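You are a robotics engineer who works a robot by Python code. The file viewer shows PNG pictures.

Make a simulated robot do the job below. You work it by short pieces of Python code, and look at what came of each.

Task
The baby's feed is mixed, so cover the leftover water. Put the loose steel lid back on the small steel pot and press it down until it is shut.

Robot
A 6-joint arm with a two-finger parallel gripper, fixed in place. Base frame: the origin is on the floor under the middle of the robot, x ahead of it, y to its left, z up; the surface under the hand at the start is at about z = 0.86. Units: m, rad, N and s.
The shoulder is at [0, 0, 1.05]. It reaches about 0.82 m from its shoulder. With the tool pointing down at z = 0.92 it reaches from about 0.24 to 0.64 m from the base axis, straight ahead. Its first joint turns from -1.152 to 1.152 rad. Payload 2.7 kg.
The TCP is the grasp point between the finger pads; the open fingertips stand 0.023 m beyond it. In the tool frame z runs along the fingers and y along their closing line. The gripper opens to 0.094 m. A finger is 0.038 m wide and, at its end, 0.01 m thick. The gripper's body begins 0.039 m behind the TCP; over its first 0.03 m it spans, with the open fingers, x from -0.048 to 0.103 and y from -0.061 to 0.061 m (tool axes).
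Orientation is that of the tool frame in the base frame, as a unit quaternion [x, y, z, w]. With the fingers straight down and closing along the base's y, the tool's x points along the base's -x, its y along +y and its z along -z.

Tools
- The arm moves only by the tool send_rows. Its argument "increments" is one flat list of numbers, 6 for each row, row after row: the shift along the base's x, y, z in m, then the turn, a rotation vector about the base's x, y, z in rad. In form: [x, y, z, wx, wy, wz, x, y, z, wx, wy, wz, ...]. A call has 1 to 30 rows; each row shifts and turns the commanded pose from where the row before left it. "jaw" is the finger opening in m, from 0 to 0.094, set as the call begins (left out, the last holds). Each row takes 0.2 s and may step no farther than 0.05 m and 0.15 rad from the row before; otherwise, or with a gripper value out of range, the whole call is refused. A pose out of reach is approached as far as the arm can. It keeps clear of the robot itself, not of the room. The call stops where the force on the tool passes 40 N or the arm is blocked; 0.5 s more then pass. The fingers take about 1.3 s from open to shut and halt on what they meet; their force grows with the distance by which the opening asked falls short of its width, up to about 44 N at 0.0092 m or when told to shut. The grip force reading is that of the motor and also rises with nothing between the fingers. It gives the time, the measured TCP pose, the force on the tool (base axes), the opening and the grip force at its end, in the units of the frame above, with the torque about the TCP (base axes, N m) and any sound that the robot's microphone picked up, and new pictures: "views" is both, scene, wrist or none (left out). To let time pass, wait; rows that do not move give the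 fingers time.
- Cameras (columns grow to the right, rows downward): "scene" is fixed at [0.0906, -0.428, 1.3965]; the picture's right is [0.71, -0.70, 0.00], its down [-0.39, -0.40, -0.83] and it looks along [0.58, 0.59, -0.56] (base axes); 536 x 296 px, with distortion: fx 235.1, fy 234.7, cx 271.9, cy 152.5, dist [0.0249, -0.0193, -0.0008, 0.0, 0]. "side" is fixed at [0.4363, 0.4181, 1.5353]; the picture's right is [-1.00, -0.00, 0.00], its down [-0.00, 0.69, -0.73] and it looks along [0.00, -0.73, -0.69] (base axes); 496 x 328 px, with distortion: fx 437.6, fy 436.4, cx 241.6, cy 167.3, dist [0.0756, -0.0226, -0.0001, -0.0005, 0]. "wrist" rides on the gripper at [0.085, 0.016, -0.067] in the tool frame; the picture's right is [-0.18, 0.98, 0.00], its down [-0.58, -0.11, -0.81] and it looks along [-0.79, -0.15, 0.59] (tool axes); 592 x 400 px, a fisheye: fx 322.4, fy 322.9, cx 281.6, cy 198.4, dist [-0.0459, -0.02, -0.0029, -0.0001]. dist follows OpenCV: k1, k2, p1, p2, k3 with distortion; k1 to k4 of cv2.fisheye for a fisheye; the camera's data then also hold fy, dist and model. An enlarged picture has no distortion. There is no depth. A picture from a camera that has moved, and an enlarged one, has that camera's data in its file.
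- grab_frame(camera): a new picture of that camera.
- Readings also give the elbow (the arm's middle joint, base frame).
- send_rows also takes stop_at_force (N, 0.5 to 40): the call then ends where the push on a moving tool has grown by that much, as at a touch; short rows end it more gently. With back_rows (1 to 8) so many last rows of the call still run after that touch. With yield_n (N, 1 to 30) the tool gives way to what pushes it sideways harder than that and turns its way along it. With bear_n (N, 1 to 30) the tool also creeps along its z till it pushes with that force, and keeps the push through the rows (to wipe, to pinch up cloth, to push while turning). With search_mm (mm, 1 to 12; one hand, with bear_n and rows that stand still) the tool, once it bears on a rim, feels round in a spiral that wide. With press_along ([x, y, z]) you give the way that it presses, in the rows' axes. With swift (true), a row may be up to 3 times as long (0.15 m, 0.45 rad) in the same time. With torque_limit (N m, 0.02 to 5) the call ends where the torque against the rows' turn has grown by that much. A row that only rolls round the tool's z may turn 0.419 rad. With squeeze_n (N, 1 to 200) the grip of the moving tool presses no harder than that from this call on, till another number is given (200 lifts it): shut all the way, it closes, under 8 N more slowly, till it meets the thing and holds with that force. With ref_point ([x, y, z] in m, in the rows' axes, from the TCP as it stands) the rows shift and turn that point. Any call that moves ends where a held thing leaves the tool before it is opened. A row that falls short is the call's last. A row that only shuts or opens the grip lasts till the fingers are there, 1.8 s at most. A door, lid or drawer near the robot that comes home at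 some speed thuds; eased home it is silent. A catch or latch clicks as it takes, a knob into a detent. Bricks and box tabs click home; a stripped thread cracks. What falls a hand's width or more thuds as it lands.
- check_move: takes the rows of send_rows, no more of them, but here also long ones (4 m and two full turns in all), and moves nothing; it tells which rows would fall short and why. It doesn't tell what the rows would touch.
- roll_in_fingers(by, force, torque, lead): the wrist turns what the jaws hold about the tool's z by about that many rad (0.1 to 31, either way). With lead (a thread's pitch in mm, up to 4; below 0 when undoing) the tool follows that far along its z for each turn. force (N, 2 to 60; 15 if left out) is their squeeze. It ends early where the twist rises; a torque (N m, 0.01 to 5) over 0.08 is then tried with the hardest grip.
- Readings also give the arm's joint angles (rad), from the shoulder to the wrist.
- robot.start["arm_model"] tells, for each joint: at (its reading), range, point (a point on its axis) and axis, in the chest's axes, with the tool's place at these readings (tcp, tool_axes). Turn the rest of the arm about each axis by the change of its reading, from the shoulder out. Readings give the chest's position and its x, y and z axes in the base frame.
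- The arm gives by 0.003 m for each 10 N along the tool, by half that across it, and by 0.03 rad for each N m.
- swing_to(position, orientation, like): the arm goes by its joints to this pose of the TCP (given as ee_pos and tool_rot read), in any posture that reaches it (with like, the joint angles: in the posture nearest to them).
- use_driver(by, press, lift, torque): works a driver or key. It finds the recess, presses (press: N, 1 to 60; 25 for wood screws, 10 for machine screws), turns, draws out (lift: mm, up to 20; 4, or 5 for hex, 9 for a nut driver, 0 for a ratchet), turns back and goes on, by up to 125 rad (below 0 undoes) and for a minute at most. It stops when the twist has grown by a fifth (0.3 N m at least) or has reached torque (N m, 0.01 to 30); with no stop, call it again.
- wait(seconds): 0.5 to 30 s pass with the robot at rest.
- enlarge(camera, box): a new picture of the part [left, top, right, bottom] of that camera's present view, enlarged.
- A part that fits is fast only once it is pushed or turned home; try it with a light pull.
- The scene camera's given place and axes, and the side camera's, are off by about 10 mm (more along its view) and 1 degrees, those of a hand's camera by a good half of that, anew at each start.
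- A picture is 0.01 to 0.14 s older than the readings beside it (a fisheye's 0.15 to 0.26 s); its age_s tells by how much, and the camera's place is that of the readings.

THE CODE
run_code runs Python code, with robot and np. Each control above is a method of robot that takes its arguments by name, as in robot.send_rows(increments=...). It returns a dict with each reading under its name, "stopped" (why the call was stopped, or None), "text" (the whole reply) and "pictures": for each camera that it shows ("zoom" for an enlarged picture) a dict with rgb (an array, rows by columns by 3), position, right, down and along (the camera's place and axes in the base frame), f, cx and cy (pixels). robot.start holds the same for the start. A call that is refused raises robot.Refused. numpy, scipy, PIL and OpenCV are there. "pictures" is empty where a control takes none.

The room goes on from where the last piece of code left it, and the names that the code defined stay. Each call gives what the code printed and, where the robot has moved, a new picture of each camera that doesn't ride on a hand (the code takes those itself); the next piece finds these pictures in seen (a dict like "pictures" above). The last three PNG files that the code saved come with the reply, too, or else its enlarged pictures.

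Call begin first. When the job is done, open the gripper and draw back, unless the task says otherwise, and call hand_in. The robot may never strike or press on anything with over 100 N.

Request:
begin()

```text
The code runs in /workdir/runs/start0.
time: 0.0
ee_pos: [0.3514, -0.0797, 1.1314]
tool_rot: [0.001, 1.0, 0.0, 0.0]
wrist_force: [0.2, 0.5, -0.4]
moment: [-0.03, -0.03, 0.01]
finger_gap: 0.0943
gripper_force: 0.1
joint angles: [0.089, 0.042, 0.0, 1.82, 0.0, 1.279, -0.087]
elbow: [0.0416, -0.0052, 1.3681]
chest position: [-0.0001, -0.0008, 1.0503]
chest axes: [[1.0, -0.0002, 0.0], [0.0002, 1.0, 0.0], [0.0, 0.0, 1.0]]
at 0 s; pictures: scene, side
```

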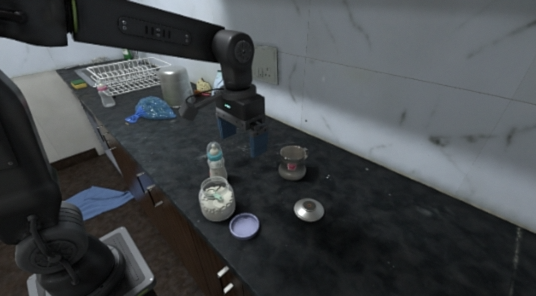

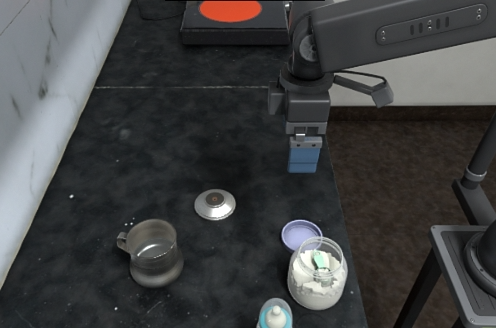

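```python
from PIL import Image
import cv2
print(robot.start.keys())
print(robot.start['arm_model'])
for k,v in robot.start['pictures'].items():
    print(k,{a:(b if a!='rgb' else b.shape) for a,b in v.items()})
def save(p,name,s=1):
    im=Image.fromarray(p['rgb'])
    if s!=1: im=im.resize((int(im.width*s),int(im.height*s)),Image.LANCZOS)
    im.save(name)
z1=robot.enlarge(camera='side',box=[100,170,260,300]); save(z1['pictures']['zoom'],'a.png')
z2=robot.enlarge(camera='scene',box=[260,130,350,230]); save(z2['pictures']['zoom'],'b.png')
w=robot.grab_frame(camera='wrist'); save(w['pictures']['wrist'],'c.png',1.5)
for r in (z1,z2,w):
  for k,v in r['pictures'].items():
    print(k,{a:(b if a!='rgb' else b.shape) for a,b in v.items()})
```

```text
dict_keys(['stopped', 'text', 'time', 'ee_pos', 'tool_rot', 'wrist_force', 'moment', 'finger_gap', 'gripper_force', 'joint angles', 'elbow', 'chest position', 'chest axes', 'pictures', 'arm_model'])
{'at': [0.08919, 0.04171, 0.0, 1.81985, -0.0007, 1.27915, -0.08762], 'range': [[-1.11701, 1.11701], [-1.46608, 2.05949], [0.0, 0.0], [0.03491, 2.56563], [-2.86234, 2.86234], [-2.00713, 2.00713], [-3.00197, 3.00197]], 'point': [[0.0, 0.0, -0.117], [0.0, 0.0, 0.0], [0.004, -0.0004, 0.0959], [0.0414, -0.0037, 0.3185], [0.1471, -0.0132, 0.3162], [0.3504, -0.0802, 0.2539], [0.3505, -0.0802, 0.1889]], 'axis': [[0.0, 0.0, -1.0], [0.0891, 0.996, 0.0], [0.0, 0.0, 0.0], [0.0891, 0.996, 0.0], [0.9542, -0.0854, -0.2867], [0.0889, 0.996, -0.0007], [0.0008, -0.0007, -1.0]], 'slides': [False, False, False, False, False, False, False], 'tcp': [0.3506, -0.0803, 0.0819], 'tool_axes': [[-1.0, 0.0014, -0.0008], [0.0014, 1.0, -0.0007], [0.0008, -0.0007, -1.0]]}
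scene {'position': array([ 0.0906, -0.428 ,  1.3965]), 'right': array([ 0.7135, -0.7006,  0.    ]), 'down': array([-0.3944, -0.4017, -0.8265]), 'along': array([ 0.579 ,  0.5897, -0.563 ]), 'f': 235.1, 'cx': 271.9, 'cy': 152.5, 'fy': 234.7, 'dist': array([ 0.0249, -0.0193, -0.0008,  0.    ,  0.    ]), 'model': 'radial', 'age_s': 0.096, 'rgb': (296, 536, 3)}
wrist {'position': array([ 0.2656, -0.0655,  1.2001]), 'right': array([1.855e-01, 9.826e-01, 9.000e-04]), 'down': array([ 0.5803, -0.1103,  0.8069]), 'along': array([ 0.793 , -0.1491, -0.5907]), 'f': 322.4, 'cx': 281.6, 'cy': 198.4, 'fy': 322.9, 'dist': array([-0.0459, -0.02  , -0.0029, -0.0001]), 'model': 'fisheye', 'age_s': 0.234, 'rgb': (400, 592, 3)}
side {'position': array([0.4363, 0.4181, 1.5353]), 'right': array([-1.    , -0.0036,  0.    ]), 'down': array([-0.0025,  0.6869, -0.7267]), 'along': array([ 0.0026, -0.7267, -0.687 ]), 'f': 437.6, 'cx': 241.6, 'cy': 167.3, 'fy': 436.4, 'dist': array([ 0.0756, -0.0226, -0.0001, -0.0005,  0.    ]), 'model': 'radial', 'age_s': 0.082, 'rgb': (328, 496, 3)}
zoom {'position': array([0.4363, 0.4181, 1.5353]), 'right': array([-1.    , -0.0036,  0.    ]), 'down': array([-0.0025,  0.6869, -0.7267]), 'along': array([ 0.0026, -0.7267, -0.687 ]), 'f': 1095.8, 'cx': 400.7, 'cy': -6.8, 'age_s': 0.082, 'rgb': (324, 496, 3)}
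zoom {'position': array([ 0.0906, -0.428 ,  1.3965]), 'right': array([ 0.7135, -0.7006,  0.    ]), 'down': array([-0.3944, -0.4017, -0.8265]), 'along': array([ 0.579 ,  0.5897, -0.563 ]), 'f': 689.9, 'cx': 171.0, 'cy': 66.1, 'age_s': 0.096, 'rgb': (294, 536, 3)}
wrist {'position': array([ 0.2656, -0.0655,  1.2001]), 'right': array([1.855e-01, 9.826e-01, 9.000e-04]), 'down': array([ 0.5803, -0.1103,  0.8069]), 'along': array([ 0.793 , -0.1491, -0.5907]), 'f': 322.4, 'cx': 281.6, 'cy': 198.4, 'fy': 322.9, 'dist': array([-0.0459, -0.02  , -0.0029, -0.0001]), 'model': 'fisheye', 'age_s': 0.234, 'rgb': (400, 592, 3)}
at 0 s; pictures: a.png, b.png, c.png
```

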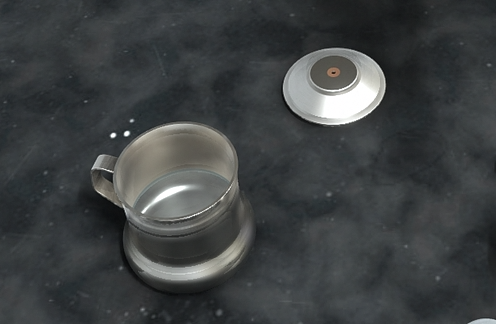

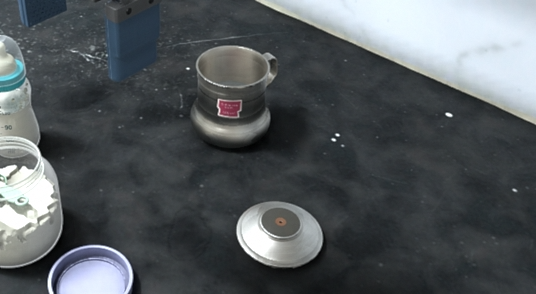

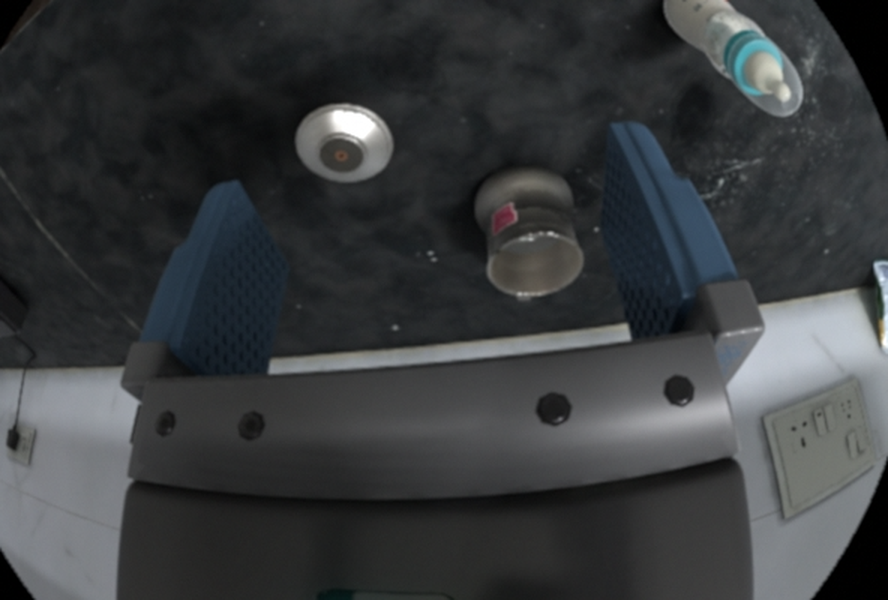

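```python
from scipy.spatial.transform import Rotation as R
def ray(p,u,v):
    fy=p.get('fy',p['f'])
    K=np.array([[p['f'],0,p['cx']],[0,fy,p['cy']],[0,0,1.]])
    pt=np.array([[[u,v]]],float)
    m=p.get('model')
    if m=='fisheye': n=cv2.fisheye.undistortPoints(pt,K,np.array(p['dist'],float))[0,0]
    elif m=='radial': n=cv2.undistortPoints(pt,K,np.array(p['dist'],float))[0,0]
    else: n=np.array([(u-p['cx'])/p['f'],(v-p['cy'])/fy])
    d=n[0]*p['right']+n[1]*p['down']+p['along']
    return np.array(p['position']),d/np.linalg.norm(d)
def proj(p,X):
    X=np.atleast_2d(X)-p['position']
    c=np.stack([X@p['right'],X@p['down'],X@p['along']],1)
    fy=p.get('fy',p['f'])
    K=np.array([[p['f'],0,p['cx']],[0,fy,p['cy']],[0,0,1.]])
    m=p.get('model')
    if m=='fisheye': return cv2.fisheye.projectPoints(c[None].astype(float),np.zeros(3),np.zeros(3),K,np.array(p['dist'],float))[0][0]
    if m=='radial': return cv2.projectPoints(c.astype(float),np.zeros(3),np.zeros(3),K,np.array(p['dist'],float))[0][:,0]
    return np.stack([c[:,0]/c[:,2]*p['f']+p['cx'],c[:,1]/c[:,2]*fy+p['cy']],1)
def tri(rs):
    A=np.zeros((3,3));b=np.zeros(3)
    for o,d in rs:
        M=np.eye(3)-np.outer(d,d);A+=M;b+=M@o
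    X=np.linalg.solve(A,b)
    return X,[np.linalg.norm(np.cross(X-o,d)) for o,d in rs]
def atz(r,z):
    o,d=r; return o+d*(z-o[2])/d[2]
Z1=z1['pictures']['zoom'];Z2=z2['pictures']['zoom'];W0=w['pictures']['wrist']
print('knob',tri([ray(Z1,333.5,72),ray(Z2,281,222),ray(W0,342/1.5,156/1.5)]))
print('knob',tri([ray(Z1,333.5,72),ray(Z2,281,222)]))
print('rim',tri([ray(Z1,176,173),ray(Z2,232.5,66),ray(W0,535/1.5,264/1.5)]))
za=robot.enlarge(camera='side',box=[185,180,245,230])['pictures']['zoom']; save(za,'a.png',1.6)
zb=robot.enlarge(camera='scene',box=[285,190,335,230])['pictures']['zoom']; save(zb,'b.png',1.6)
zc=robot.enlarge(camera='side',box=[105,210,195,295])['pictures']['zoom']; save(zc,'c.png',1.6)
```

```text
knob (array([ 0.48934797, -0.17081507,  0.89222424]), [np.float64(0.0023962173821753413), np.float64(0.005795115101957636), np.float64(0.0077583201724950365)])
knob (array([ 0.49254756, -0.16899015,  0.89541883]), [np.float64(0.0012738630245687842), np.float64(0.0012738630245689912)])
rim (array([ 0.58342695, -0.0246007 ,  0.95402079]), [np.float64(0.0023557926311956706), np.float64(0.00934312459307195), np.float64(0.010745929718788365)])
at 0 s; pictures: a.png, b.png, c.png
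```

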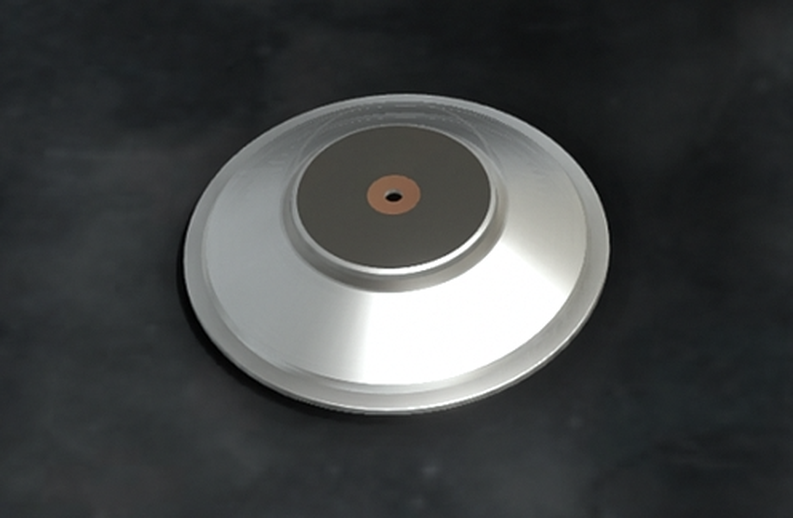

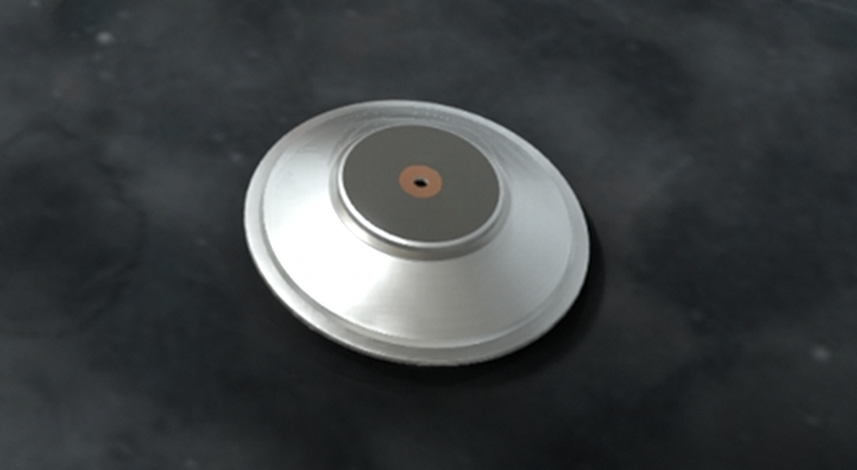

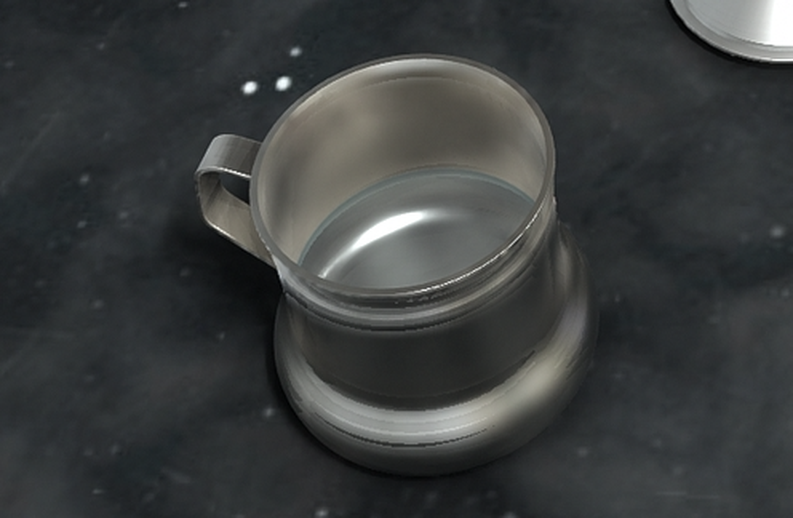

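```python
S=robot.start['pictures']
print('jar top',tri([ray(S['side'],320,255),ray(S['scene'],215,185)]))
print('purple',tri([ray(S['side'],301,235),ray(S['scene'],244,225)]))
print('bottle top',tri([ray(S['side'],276,312),ray(S['scene'],213,146)]))
state={'r':robot.start}
def cur():
    r=state['r']; return np.array(r['ee_pos']),R.from_quat(r['tool_rot'])
Rdown=R.from_quat([0,1,0,0])
cmd={'p':np.array(robot.start['ee_pos']),'R':R.from_quat(robot.start['tool_rot'])}
def show(r):
    print({k:r[k] for k in ['stopped','time','ee_pos','tool_rot','wrist_force','moment','finger_gap','gripper_force']})
def move(p,Rt=None,step=0.03,rstep=0.1,pad=0,quiet=False,**kw):
    p0,R0=cur()
    if Rt is None: Rt=R0
    d=np.array(p)-p0; rv=(Rt*R0.inv()).as_rotvec()
    n=int(max(1,np.ceil(np.linalg.norm(d)/step),np.ceil(np.linalg.norm(rv)/rstep)))
    rows=[np.r_[d/n,rv/n]]*n+[np.zeros(6)]*pad
    r=robot.send_rows(increments=[float(x) for x in np.concatenate(rows)],**kw)
    state['r']=r
    if not quiet: show(r)
    return r
views=[]
def wrist():
    p=robot.grab_frame(camera='wrist')['pictures']['wrist']; views.append(p); return p
r=move([0.41,-0.19,1.06],Rdown,pad=2)
print(r['text'])
W1=wrist(); save(W1,'a.png',1.5)
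```

```text
jar top (array([0.31481346, 0.01660199, 0.96795322]), [np.float64(0.0015361535052485094), np.float64(0.0015361535052485417)])
purple (array([ 0.32596509, -0.08562987,  0.8852619 ]), [np.float64(0.00234315938495086), np.float64(0.002343159384950762)])
bottle top (array([0.39054432, 0.13272812, 1.00586249]), [np.float64(0.0023997598697723006), np.float64(0.0023997598697722963)])
{'stopped': None, 'time': 1.9, 'ee_pos': [0.409, -0.1909, 1.0599], 'tool_rot': [0.001, 1.0, 0.0, 0.0], 'wrist_force': [-0.7, 0.3, 0.0], 'moment': [0.03, -0.04, 0.01], 'finger_gap': 0.0943, 'gripper_force': 0.0}
time: 1.9
ee_pos: [0.409, -0.1909, 1.0599]
tool_rot: [0.001, 1.0, 0.0, 0.0]
wrist_force: [-0.7, 0.3, 0.0]
mean force: [0.08, -0.54, 0.12]
moment: [0.03, -0.04, 0.01]
finger_gap: 0.0943
gripper_force: 0.0
joint angles: [0.328, 0.38, 0.0, 1.611, 0.0, 1.15, -0.326]
elbow: [0.1367, -0.0468, 1.3358]
joints allow a turn about the tool's z of: [3.316, -2.618]
chest position: [-0.0001, -0.0008, 1.0503]
chest axes: [[1.0, 0.0, 0.0], [0.0, 1.0, 0.0], [0.0, 0.0, 1.0]]
at 2 s; pictures: scene, side, a.png
```

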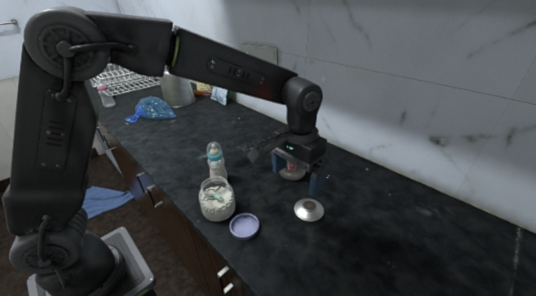

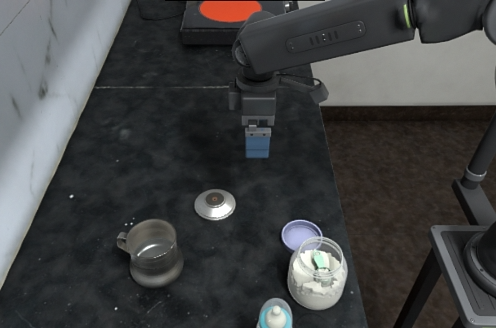

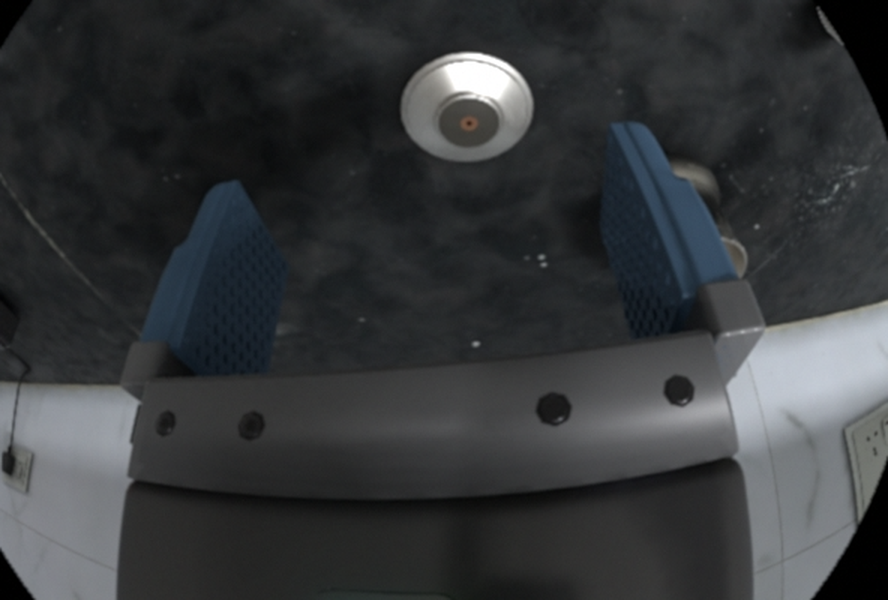

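```python
def wz(box):
    return robot.enlarge(camera='wrist',box=[int(b) for b in box])['pictures']['zoom']
def zoom_at(X,half,cam='wrist',ref=None):
    if ref is None: ref=robot.grab_frame(camera=cam)['pictures'][cam]
    u,v=proj(ref,X)[0]
    H,Wd=ref['rgb'].shape[:2]
    hx=half; hy=half*H/Wd
    box=[max(0,u-hx),max(0,v-hy),min(Wd,u+hx),min(H,v+hy)]
    return robot.enlarge(camera=cam,box=[int(b) for b in box])['pictures']['zoom']
L0=np.array([0.49,-0.17,0.885])
WZ1=zoom_at(L0,70); save(WZ1,'a.png',1.5)
r=move([0.39,-0.19,0.925],Rdown,pad=2)
W2=wrist(); save(W2,'b.png',1.5)
WZ2=zoom_at(L0,90); save(WZ2,'c.png',1.5)
```

```text
{'stopped': None, 'time': 3.4, 'ee_pos': [0.3906, -0.1891, 0.9257], 'tool_rot': [0.001, 1.0, 0.0, 0.0], 'wrist_force': [-0.2, -0.1, 0.2], 'moment': [0.01, -0.02, 0.0], 'finger_gap': 0.0943, 'gripper_force': 0.1}
at 3 s; pictures: scene, side, a.png, b.png, c.png
```

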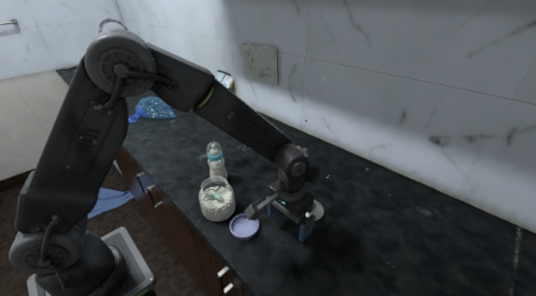

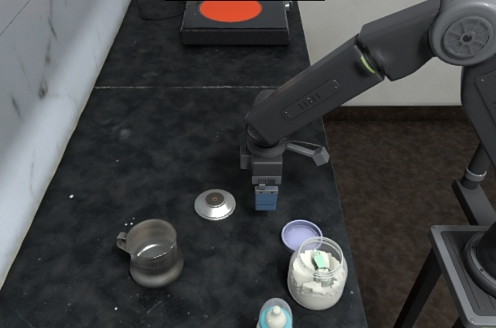

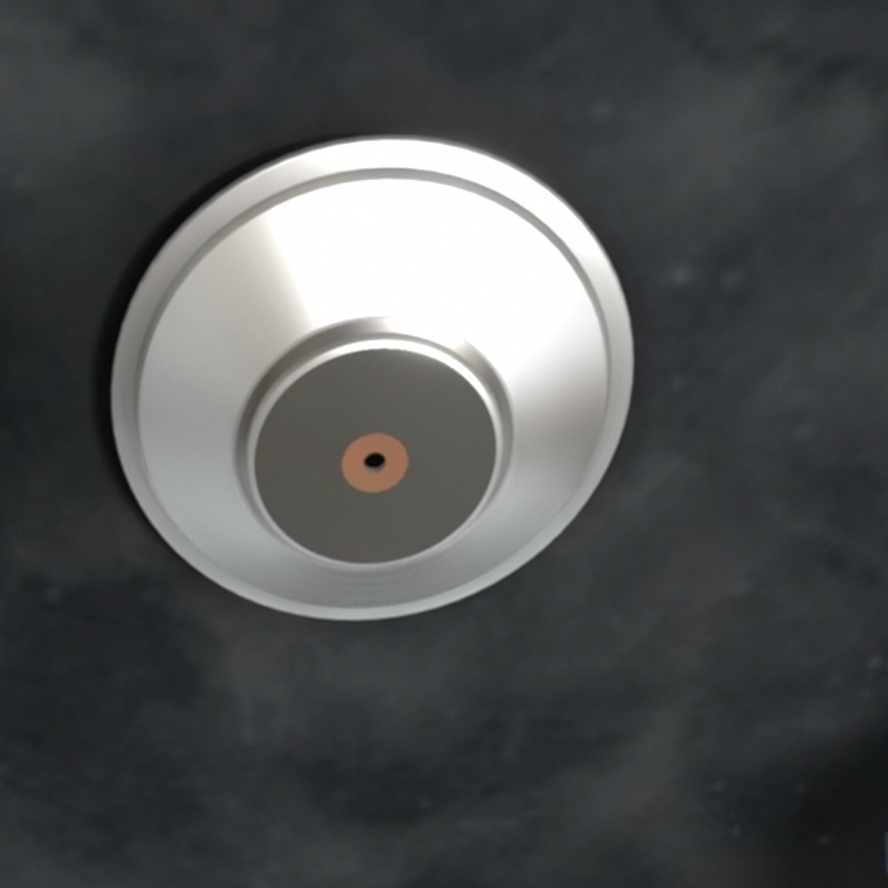

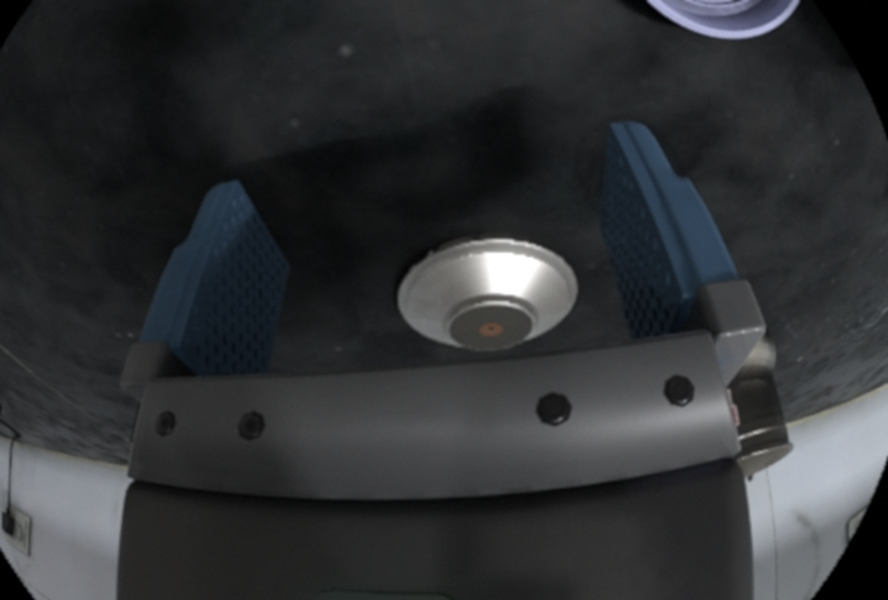

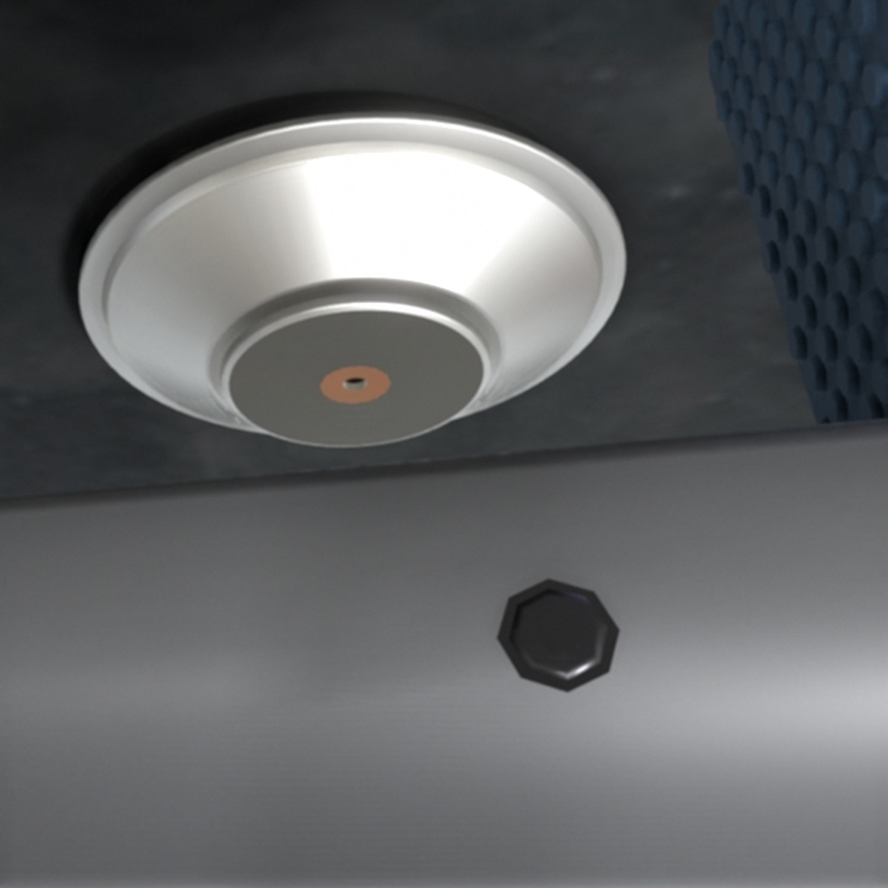

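```python
from scipy.optimize import least_squares
def P(pts,s): return [((u+0.5)/s-0.5,(v+0.5)/s-0.5) for u,v in pts]
k1=P([(375,462)],1.5)[0];k2=P([(355.5,384)],1.5)[0]
print(tri([ray(WZ1,*k1),ray(WZ2,*k2)]))
print(tri([ray(WZ1,*k1),ray(WZ2,*k2),ray(W0,*P([(342,156)],1.5)[0])]))
ka=P([(394,195)],1.6)[0];kb=P([(421,182)],1.6)[0]
print(tri([ray(za,*ka),ray(zb,*kb)]))
def fitcirc(obs,x0):
    def f(x):
        res=[]
        for p,pts in obs:
            for u,v in pts:
                X=atz(ray(p,u,v),x[2]); res.append(np.hypot(X[0]-x[0],X[1]-x[1])-x[3])
        return np.array(res)
    s=least_squares(f,x0); return s.x,np.abs(s.fun).max()
rim1=P([(111,395),(390,135),(633,365),(360,620),(200,197),(560,207),(200,565),(540,555)],1.5)
rim2=P([(79,290),(370,116),(626,260),(200,417),(520,395),(180,162),(540,155)],1.5)
print('rim',fitcirc([(WZ1,rim1),(WZ2,rim2)],[.49,-.17,.87,.04]))
kn1=P([(254,465),(380,349),(496,450),(370,563)],1.5)
kn2=P([(230,385),(358,311),(483,372),(350,445)],1.5)
print('knob',fitcirc([(WZ1,kn1),(WZ2,kn2)],[.49,-.17,.89,.02]))
for p in (WZ1,WZ2): print({a:(b if a!='rgb' else b.shape) for a,b in p.items()})
```

```text
(array([ 0.48858176, -0.17682196,  0.87757205]), [np.float64(0.0007574752204025925), np.float64(0.0007574752204026201)])
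(array([ 0.49030169, -0.17664594,  0.87621589]), [np.float64(0.0008778176585182803), np.float64(0.000991725476374423), np.float64(0.0006288235251829008)])
(array([ 0.49250729, -0.16850212,  0.89572906]), [np.float64(0.0012539383308951511), np.float64(0.0012539383308950301)])
rim (array([ 0.48804063, -0.17671941,  0.86271067,  0.04197675]), np.float64(0.001512780947254072))
knob (array([ 0.48878452, -0.17684917,  0.87718778,  0.01886771]), np.float64(0.0008930296537339351))
{'position': array([ 0.3229, -0.1742,  1.1283]), 'right': array([ 1.843e-01,  9.829e-01, -3.000e-04]), 'down': array([ 0.5797, -0.1084,  0.8076]), 'along': array([ 0.7937, -0.149 , -0.5897]), 'f': 1179.9, 'cx': 128.4, 'cy': 756.0, 'age_s': 0.232, 'rgb': (592, 592, 3)}
{'position': array([ 0.3046, -0.1742,  0.9931]), 'right': array([ 0.1856,  0.9826, -0.0011]), 'down': array([ 0.5822, -0.1091,  0.8058]), 'along': array([ 0.7916, -0.1502, -0.5923]), 'f': 952.6, 'cx': 99.4, 'cy': 192.0, 'age_s': 0.24, 'rgb': (592, 592, 3)}
at 3 s; pictures: none, as the robot has not moved
```

```python
r=move([0.39,-0.19,0.90],Rdown,pad=2)
r=move([0.39,-0.19,0.865],Rdown,step=0.002,stop_at_force=3)
print(r['text'])
r=robot.wait(seconds=0.6); state['r']=r; print(r['text'])
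```

```text
{'stopped': None, 'time': 4.1, 'ee_pos': [0.389, -0.1911, 0.899], 'tool_rot': [-0.003, 1.0, 0.0, 0.0], 'wrist_force': [0.1, 0.0, 0.8], 'moment': [-0.01, 0.02, 0.01], 'finger_gap': 0.0943, 'gripper_force': 0.1}
{'stopped': "stopped in row 11: the force on the tool changed by as much as was asked; the commanded pose now lies on the row's line, as far along as the tool got", 'time': 6.9, 'ee_pos': [0.3907, -0.1896, 0.8839], 'tool_rot': [0.001, 1.0, -0.001, 0.0], 'wrist_force': [-0.2, -0.2, -0.3], 'moment': [0.01, 0.01, 0.01], 'finger_gap': 0.0943, 'gripper_force': 0.0}
time: 6.9
ee_pos: [0.3907, -0.1896, 0.8839]
tool_rot: [0.001, 1.0, -0.001, 0.0]
wrist_force: [-0.2, -0.2, -0.3]
moment: [0.01, 0.01, 0.01]
finger_gap: 0.0943
gripper_force: 0.0
joint angles: [0.339, 0.637, 0.0, 1.845, 0.0, 0.66, -0.337]
elbow: [0.2009, -0.0702, 1.2909]
joints allow a turn about the tool's z of: [3.316, -2.618]
chest position: [-0.0001, -0.0008, 1.0503]
chest axes: [[1.0, 0.0, 0.0], [0.0, 1.0, 0.0], [0.0, 0.0, 1.0]]
stopped in row 11: the force on the tool changed by as much as was asked; the commanded pose now lies on the row's line, as far along as the tool got
time: 7.5
ee_pos: [0.3894, -0.1903, 0.8826]
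tool_rot: [0.001, 1.0, -0.001, 0.0]
wrist_force: [-0.3, 0.4, -0.2]
mean force: [0.27, -0.04, 0.06]
moment: [0.03, -0.02, -0.02]
finger_gap: 0.0943
gripper_force: 0.1
joint angles: [0.34, 0.635, 0.0, 1.847, 0.0, 0.66, -0.339]
elbow: [0.2009, -0.0702, 1.2909]
chest position: [-0.0001, -0.0008, 1.0503]
chest axes: [[1.0, 0.0, 0.0], [0.0, 1.0, 0.0], [0.0, 0.0, 1.0]]
at 7 s; pictures: scene, side
```

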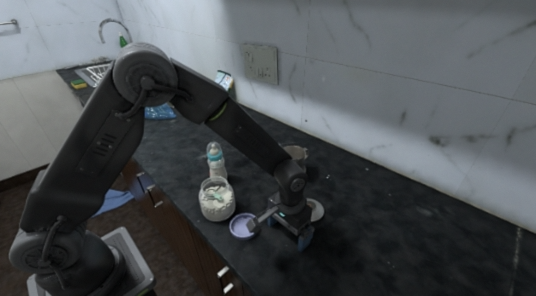

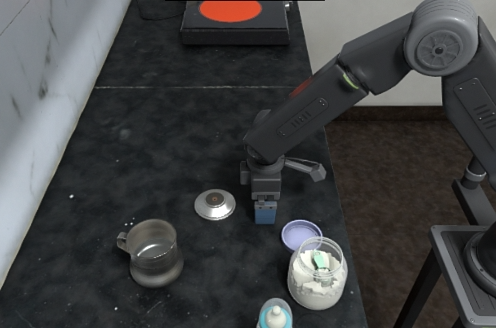

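```python
def rows(lst,**kw):
    r=robot.send_rows(increments=[float(x) for x in np.concatenate([np.r_[a,np.zeros(6-len(a))] for a in lst])],**kw)
    state['r']=r; return r
import re
def mf(r):
    m=re.search(r'mean force: \[(.*?)\]',r['text']); return [float(x) for x in m.group(1).split(',')] if m else None
for i in range(5):
    r=rows([[0,0,-0.0007],[0,0,0],[0,0,0],[0,0,0],[0,0,0]])
    print(r['ee_pos'],mf(r),r['moment'])
    if mf(r)[2]>5: break
r=move([0.39,-0.19,0.96],Rdown,pad=2)
```

```text
[0.3895, -0.1904, 0.8826] [-0.11, 0.23, 2.55] [0.14, -0.07, 0.04]
[0.3895, -0.1904, 0.8826] [0.06, 0.05, 2.99] [0.01, -0.02, 0.0]
[0.3895, -0.1904, 0.8826] [-1.0, 0.61, 5.24] [0.06, 0.03, -0.02]
{'stopped': None, 'time': 11.8, 'ee_pos': [0.3909, -0.1904, 0.958], 'tool_rot': [0.001, 1.0, -0.001, 0.0], 'wrist_force': [-0.4, 0.1, 0.0], 'moment': [-0.02, 0.03, -0.01], 'finger_gap': 0.0943, 'gripper_force': 0.0}
at 12 s; pictures: scene, side
```

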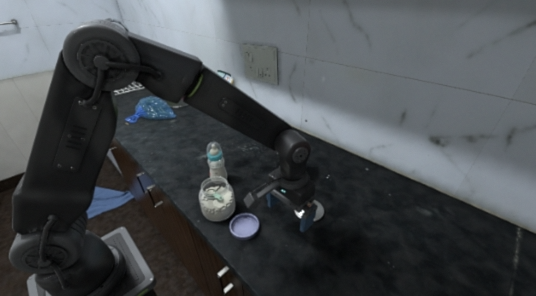

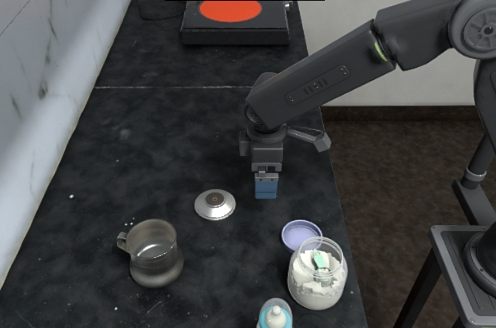

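```python
def Ryaw(a,tilt=0): # tilt>0: fingers point forward
    return R.from_rotvec([0,0,a])*R.from_rotvec([0,-tilt,0])*Rdown
def copper(p):
    im=p['rgb'].astype(float)
    m=((im[...,0]-im[...,2])>35)&(im[...,0]>1.2*im[...,1])&(im[...,1]>im[...,2])
    n,l,st,c=cv2.connectedComponentsWithStats(m.astype(np.uint8))
    if n<2: return None
    i=1+np.argmax(st[1:,4])
    cs,_=cv2.findContours((l==i).astype(np.uint8),cv2.RETR_EXTERNAL,cv2.CHAIN_APPROX_NONE)
    if len(cs[0])<10: return None
    e=cv2.fitEllipse(cs[0]); return e
K0=np.array([0.489,-0.177,0.879])
cal=[]
def calview(X=K0,half=70):
    r=robot.wait(seconds=0.5); state['r']=r
    ref=wrist()
    z=zoom_at(X,half,ref=ref); e=copper(z)
    cal.append(dict(z=z,ref=ref,e=e,p=np.array(r['ee_pos']),q=np.array(r['tool_rot']),j=r['joint angles']))
    print(r['ee_pos'],e, None if e is None else atz(ray(z,*e[0]),0.879))
    return z
print(copper(WZ1),copper(WZ2))
calview()
for yaw,back,z,tilt in [(0,0.0,1.0,0),(0.9,0.04,1.0,0),(1.6,0.06,1.0,0),(1.6,0.0,0.97,0),(0.8,0.09,1.06,0)]:
    c=K0[:2]-back*np.array([np.cos(yaw),np.sin(yaw)])
    move([c[0],c[1],z],Ryaw(yaw,tilt),rstep=0.14,quiet=True)
    zz=calview()
save(cal[-3]['ref'],'a.png',1.5);save(cal[-1]['ref'],'b.png',1.5)
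```

```text
((249.48948669433594, 308.068359375), (38.112247467041016, 44.00060272216797), 74.46913146972656) ((236.4129180908203, 256.030517578125), (23.6606388092041, 45.358638763427734), 85.76422119140625)
[0.391, -0.1903, 0.958] ((284.8604736328125, 294.6304626464844), (34.89511489868164, 56.687255859375), 84.47164916992188) [ 0.48690027 -0.17716771  0.879     ]
[0.489, -0.1762, 1.0001] ((294.1617126464844, 303.74090576171875), (62.1987419128418, 64.53594207763672), 169.50994873046875) [ 0.48985546 -0.17811672  0.879     ]
[0.4631, -0.2087, 1.0001] ((284.3689270019531, 302.6723327636719), (50.8680419921875, 57.06539535522461), 85.2620849609375) [ 0.4873733  -0.18043662  0.879     ]
[0.4912, -0.2376, 0.9998] ((303.96038818359375, 298.66925048828125), (45.131866455078125, 54.45029067993164), 83.60259246826172) [ 0.48607046 -0.18071243  0.879     ]
[0.4879, -0.1756, 0.9705] ((312.191162109375, 294.7806396484375), (71.0645751953125, 71.80567932128906), 107.55851745605469) [ 0.48641906 -0.18141408  0.879     ]
[0.428, -0.2422, 1.0597] ((291.1133728027344, 307.6923522949219), (37.30875778198242, 43.370967864990234), 81.91395568847656) [ 0.48609417 -0.17907175  0.879     ]
at 22 s; pictures: scene, side, a.png, b.png
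```

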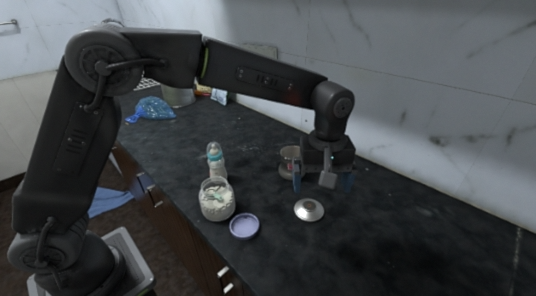

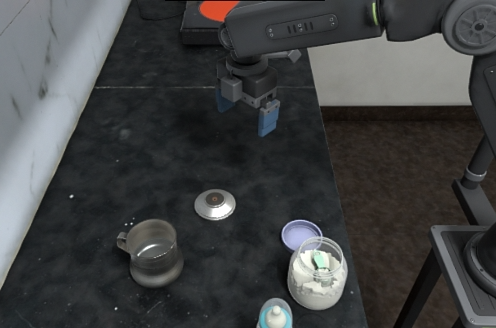

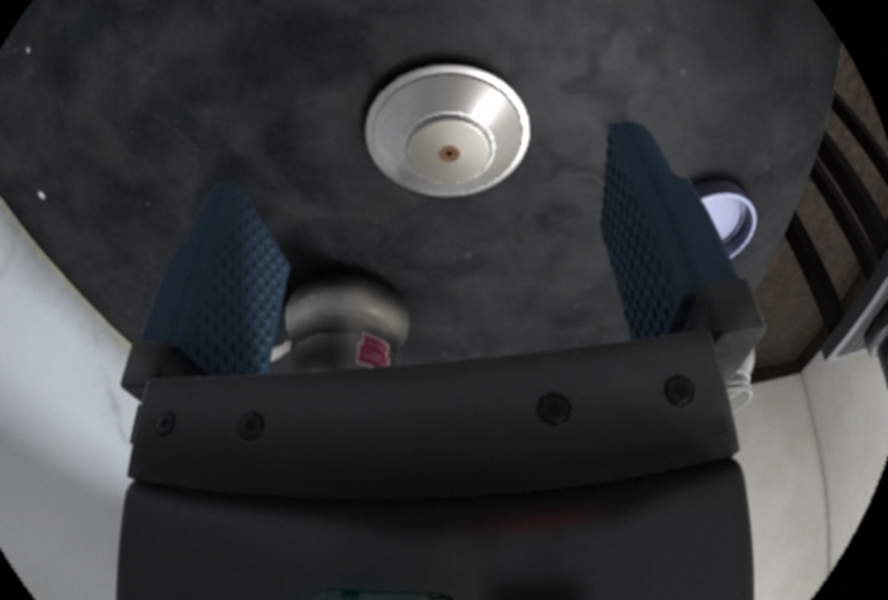

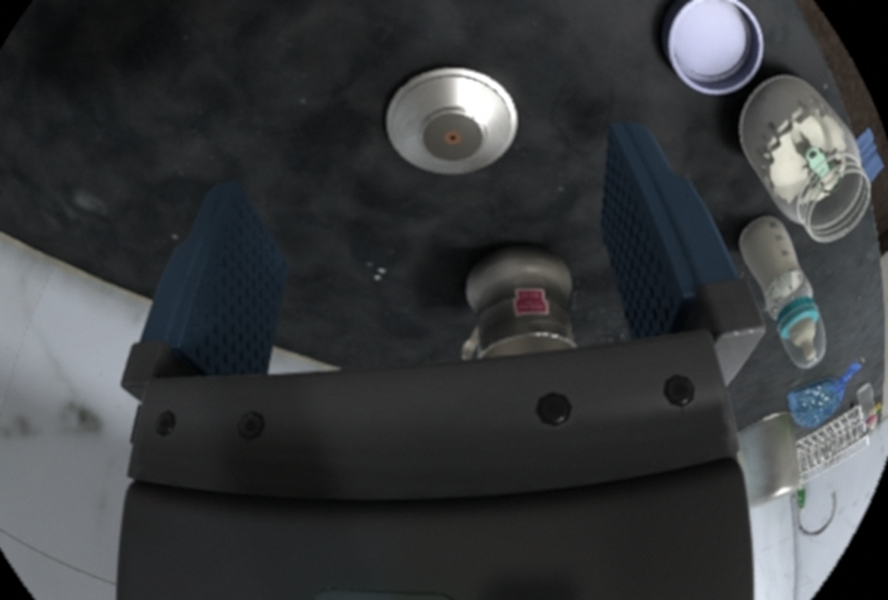

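```python
for yaw,back,z,tilt in [(0,0.02,1.03,-0.4),(0,0.12,1.0,0.35),(-0.9,0.04,1.04,0),(-1.6,0.0,1.02,0),(-1.6,0.0,0.98,0),(-0.8,0.0,0.98,0),(0,0.0,0.96,0)]:
    c=K0[:2]-back*np.array([np.cos(yaw),np.sin(yaw)])
    move([c[0],c[1],z],Ryaw(yaw,tilt),rstep=0.14,quiet=True)
    zz=calview()
def corr(p,x):
    # x: 3 shift, 3 rot in the camera's own axes
    M=np.stack([p['right'],p['down'],p['along']],1)
    U,_,Vt=np.linalg.svd(M); M=U@Vt
    q=dict(p); q['position']=p['position']+M@x[:3]
    M2=M@R.from_rotvec(x[3:6]).as_matrix()
    q['right'],q['down'],q['along']=M2.T
    return q
obs=[(c['z'],c['e'][0]) for c in cal if c['e'] is not None]+[(WZ1,copper(WZ1)[0]),(WZ2,copper(WZ2)[0])]
def f(x):
    res=[]
    for p,uv in obs:
        o,d=ray(corr(p,x),*uv); res+=list(np.cross(x[6:9]-o,d)/0.0008)
    return np.r_[res,x[:3]/0.004,x[3:6]/0.008]
s=least_squares(f,np.r_[np.zeros(6),K0]); xc=s.x[:6]; print(s.x.round(4)); print(np.sqrt(np.diag(np.linalg.inv(s.jac.T@s.jac))).round(4))
print(np.linalg.norm(s.fun[:-6].reshape(-1,3),axis=1).round(2)*0.8)
```

```text
[0.4696, -0.1765, 1.0306] ((287.2813415527344, 307.7955017089844), (49.95355987548828, 50.338409423828125), 78.84528350830078) [ 0.4873095  -0.17732836  0.879     ]
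[0.3688, -0.1786, 0.9996] ((294.11138916015625, 319.4504089355469), (27.184846878051758, 47.119632720947266), 83.31781768798828) [ 0.48935268 -0.17642117  0.879     ]
[0.461, -0.1452, 1.0396] ((295.3274230957031, 337.8568420410156), (44.239845275878906, 47.36196517944336), 75.31114959716797) [ 0.49112299 -0.17791685  0.879     ]
[0.4912, -0.177, 1.0209] ((313.452880859375, 275.2192687988281), (58.02305603027344, 62.57835388183594), 2.1998345851898193) [ 0.49132861 -0.17871388  0.879     ]
[0.4876, -0.1775, 0.98] ((312.65911865234375, 345.1022033691406), (65.0720443725586, 66.54944610595703), 57.204750061035156) [ 0.49111819 -0.17961933  0.879     ]
[0.4905, -0.1752, 0.9783] ((311.6238098144531, 347.64404296875), (63.24612808227539, 64.59922790527344), 89.60835266113281) [ 0.4919572  -0.17847377  0.879     ]
[0.4889, -0.1776, 0.9619] ((289.16156005859375, 321.2443542480469), (68.92659759521484, 73.21627044677734), 91.59944152832031) [ 0.48851151 -0.17798794  0.879     ]
[-0.001   0.0025 -0.0025 -0.0044 -0.0079  0.0015  0.4894 -0.1802  0.8814]
[0.001  0.0017 0.0015 0.0045 0.0043 0.0048 0.0003 0.0003 0.0018]
[0.32  1.    1.424 0.744 0.888 0.184 0.184 0.808 0.24  1.08  0.568 1.24
 0.248 0.936 0.344]
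at 36 s; pictures: scene, side, 070_zoom.png, 074_zoom.png, 078_zoom.png
```

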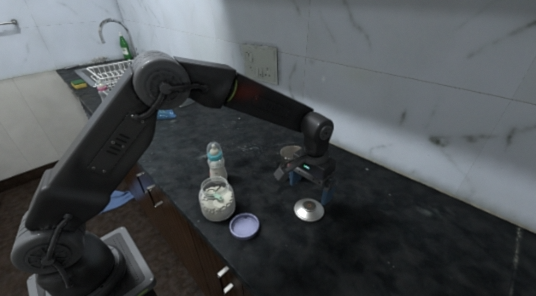

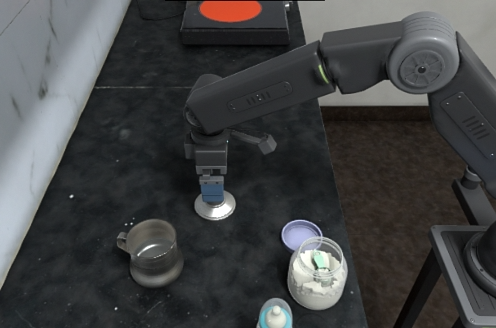

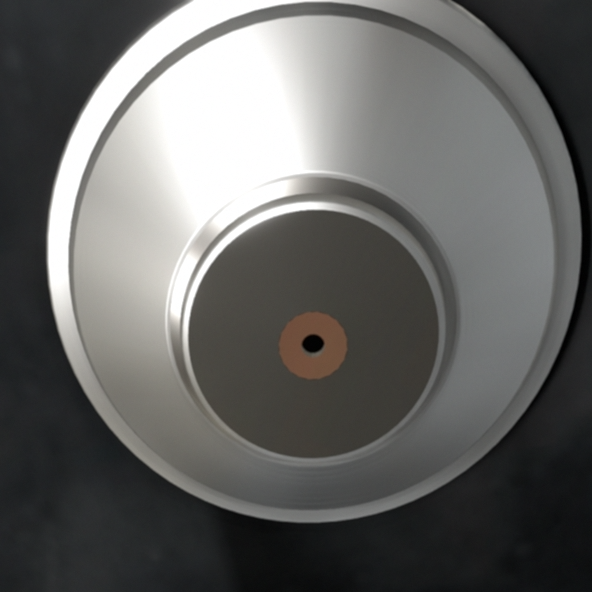

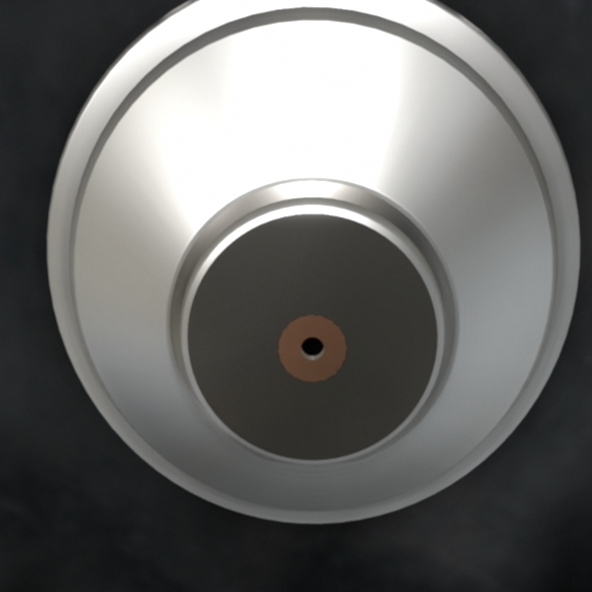

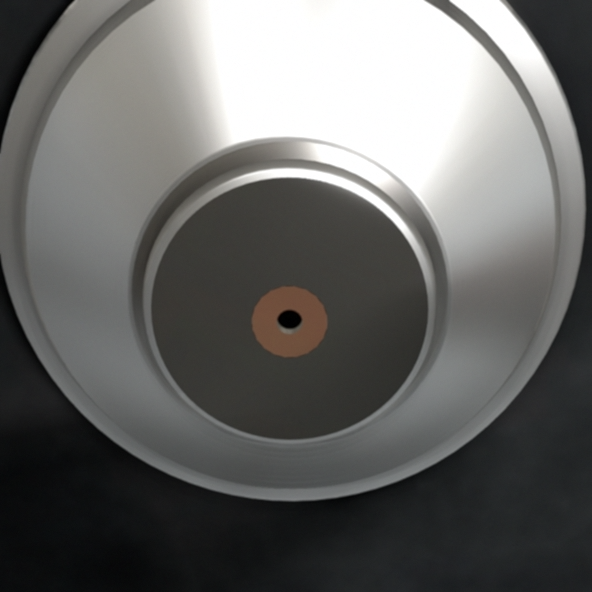

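```python
print('rim',fitcirc([(corr(WZ1,xc),rim1),(corr(WZ2,xc),rim2)],[.49,-.17,.87,.04]))
P0=np.array([0.58,-0.035,0.94])
move([0.489,-0.177,1.04],Rdown,quiet=True)
pv=[]
for i,(yaw,back,z) in enumerate([(0,0.07,1.04),(0,0.0,1.04),(1.3,0.02,1.04)]):
    c=P0[:2]-back*np.array([np.cos(yaw),np.sin(yaw)])
    move([c[0],c[1],z],Ryaw(yaw,0),rstep=0.14,quiet=True)
    state['r']=robot.wait(seconds=0.5)
    z=zoom_at(P0,120); pv.append(z); save(z,'abc'[i]+'.png',1.5)
```

```text
rim (array([ 0.48860378, -0.17974715,  0.86632216,  0.04217989]), np.float64(0.0013315658397357738))
at 44 s; pictures: scene, side, a.png, b.png, c.png
```

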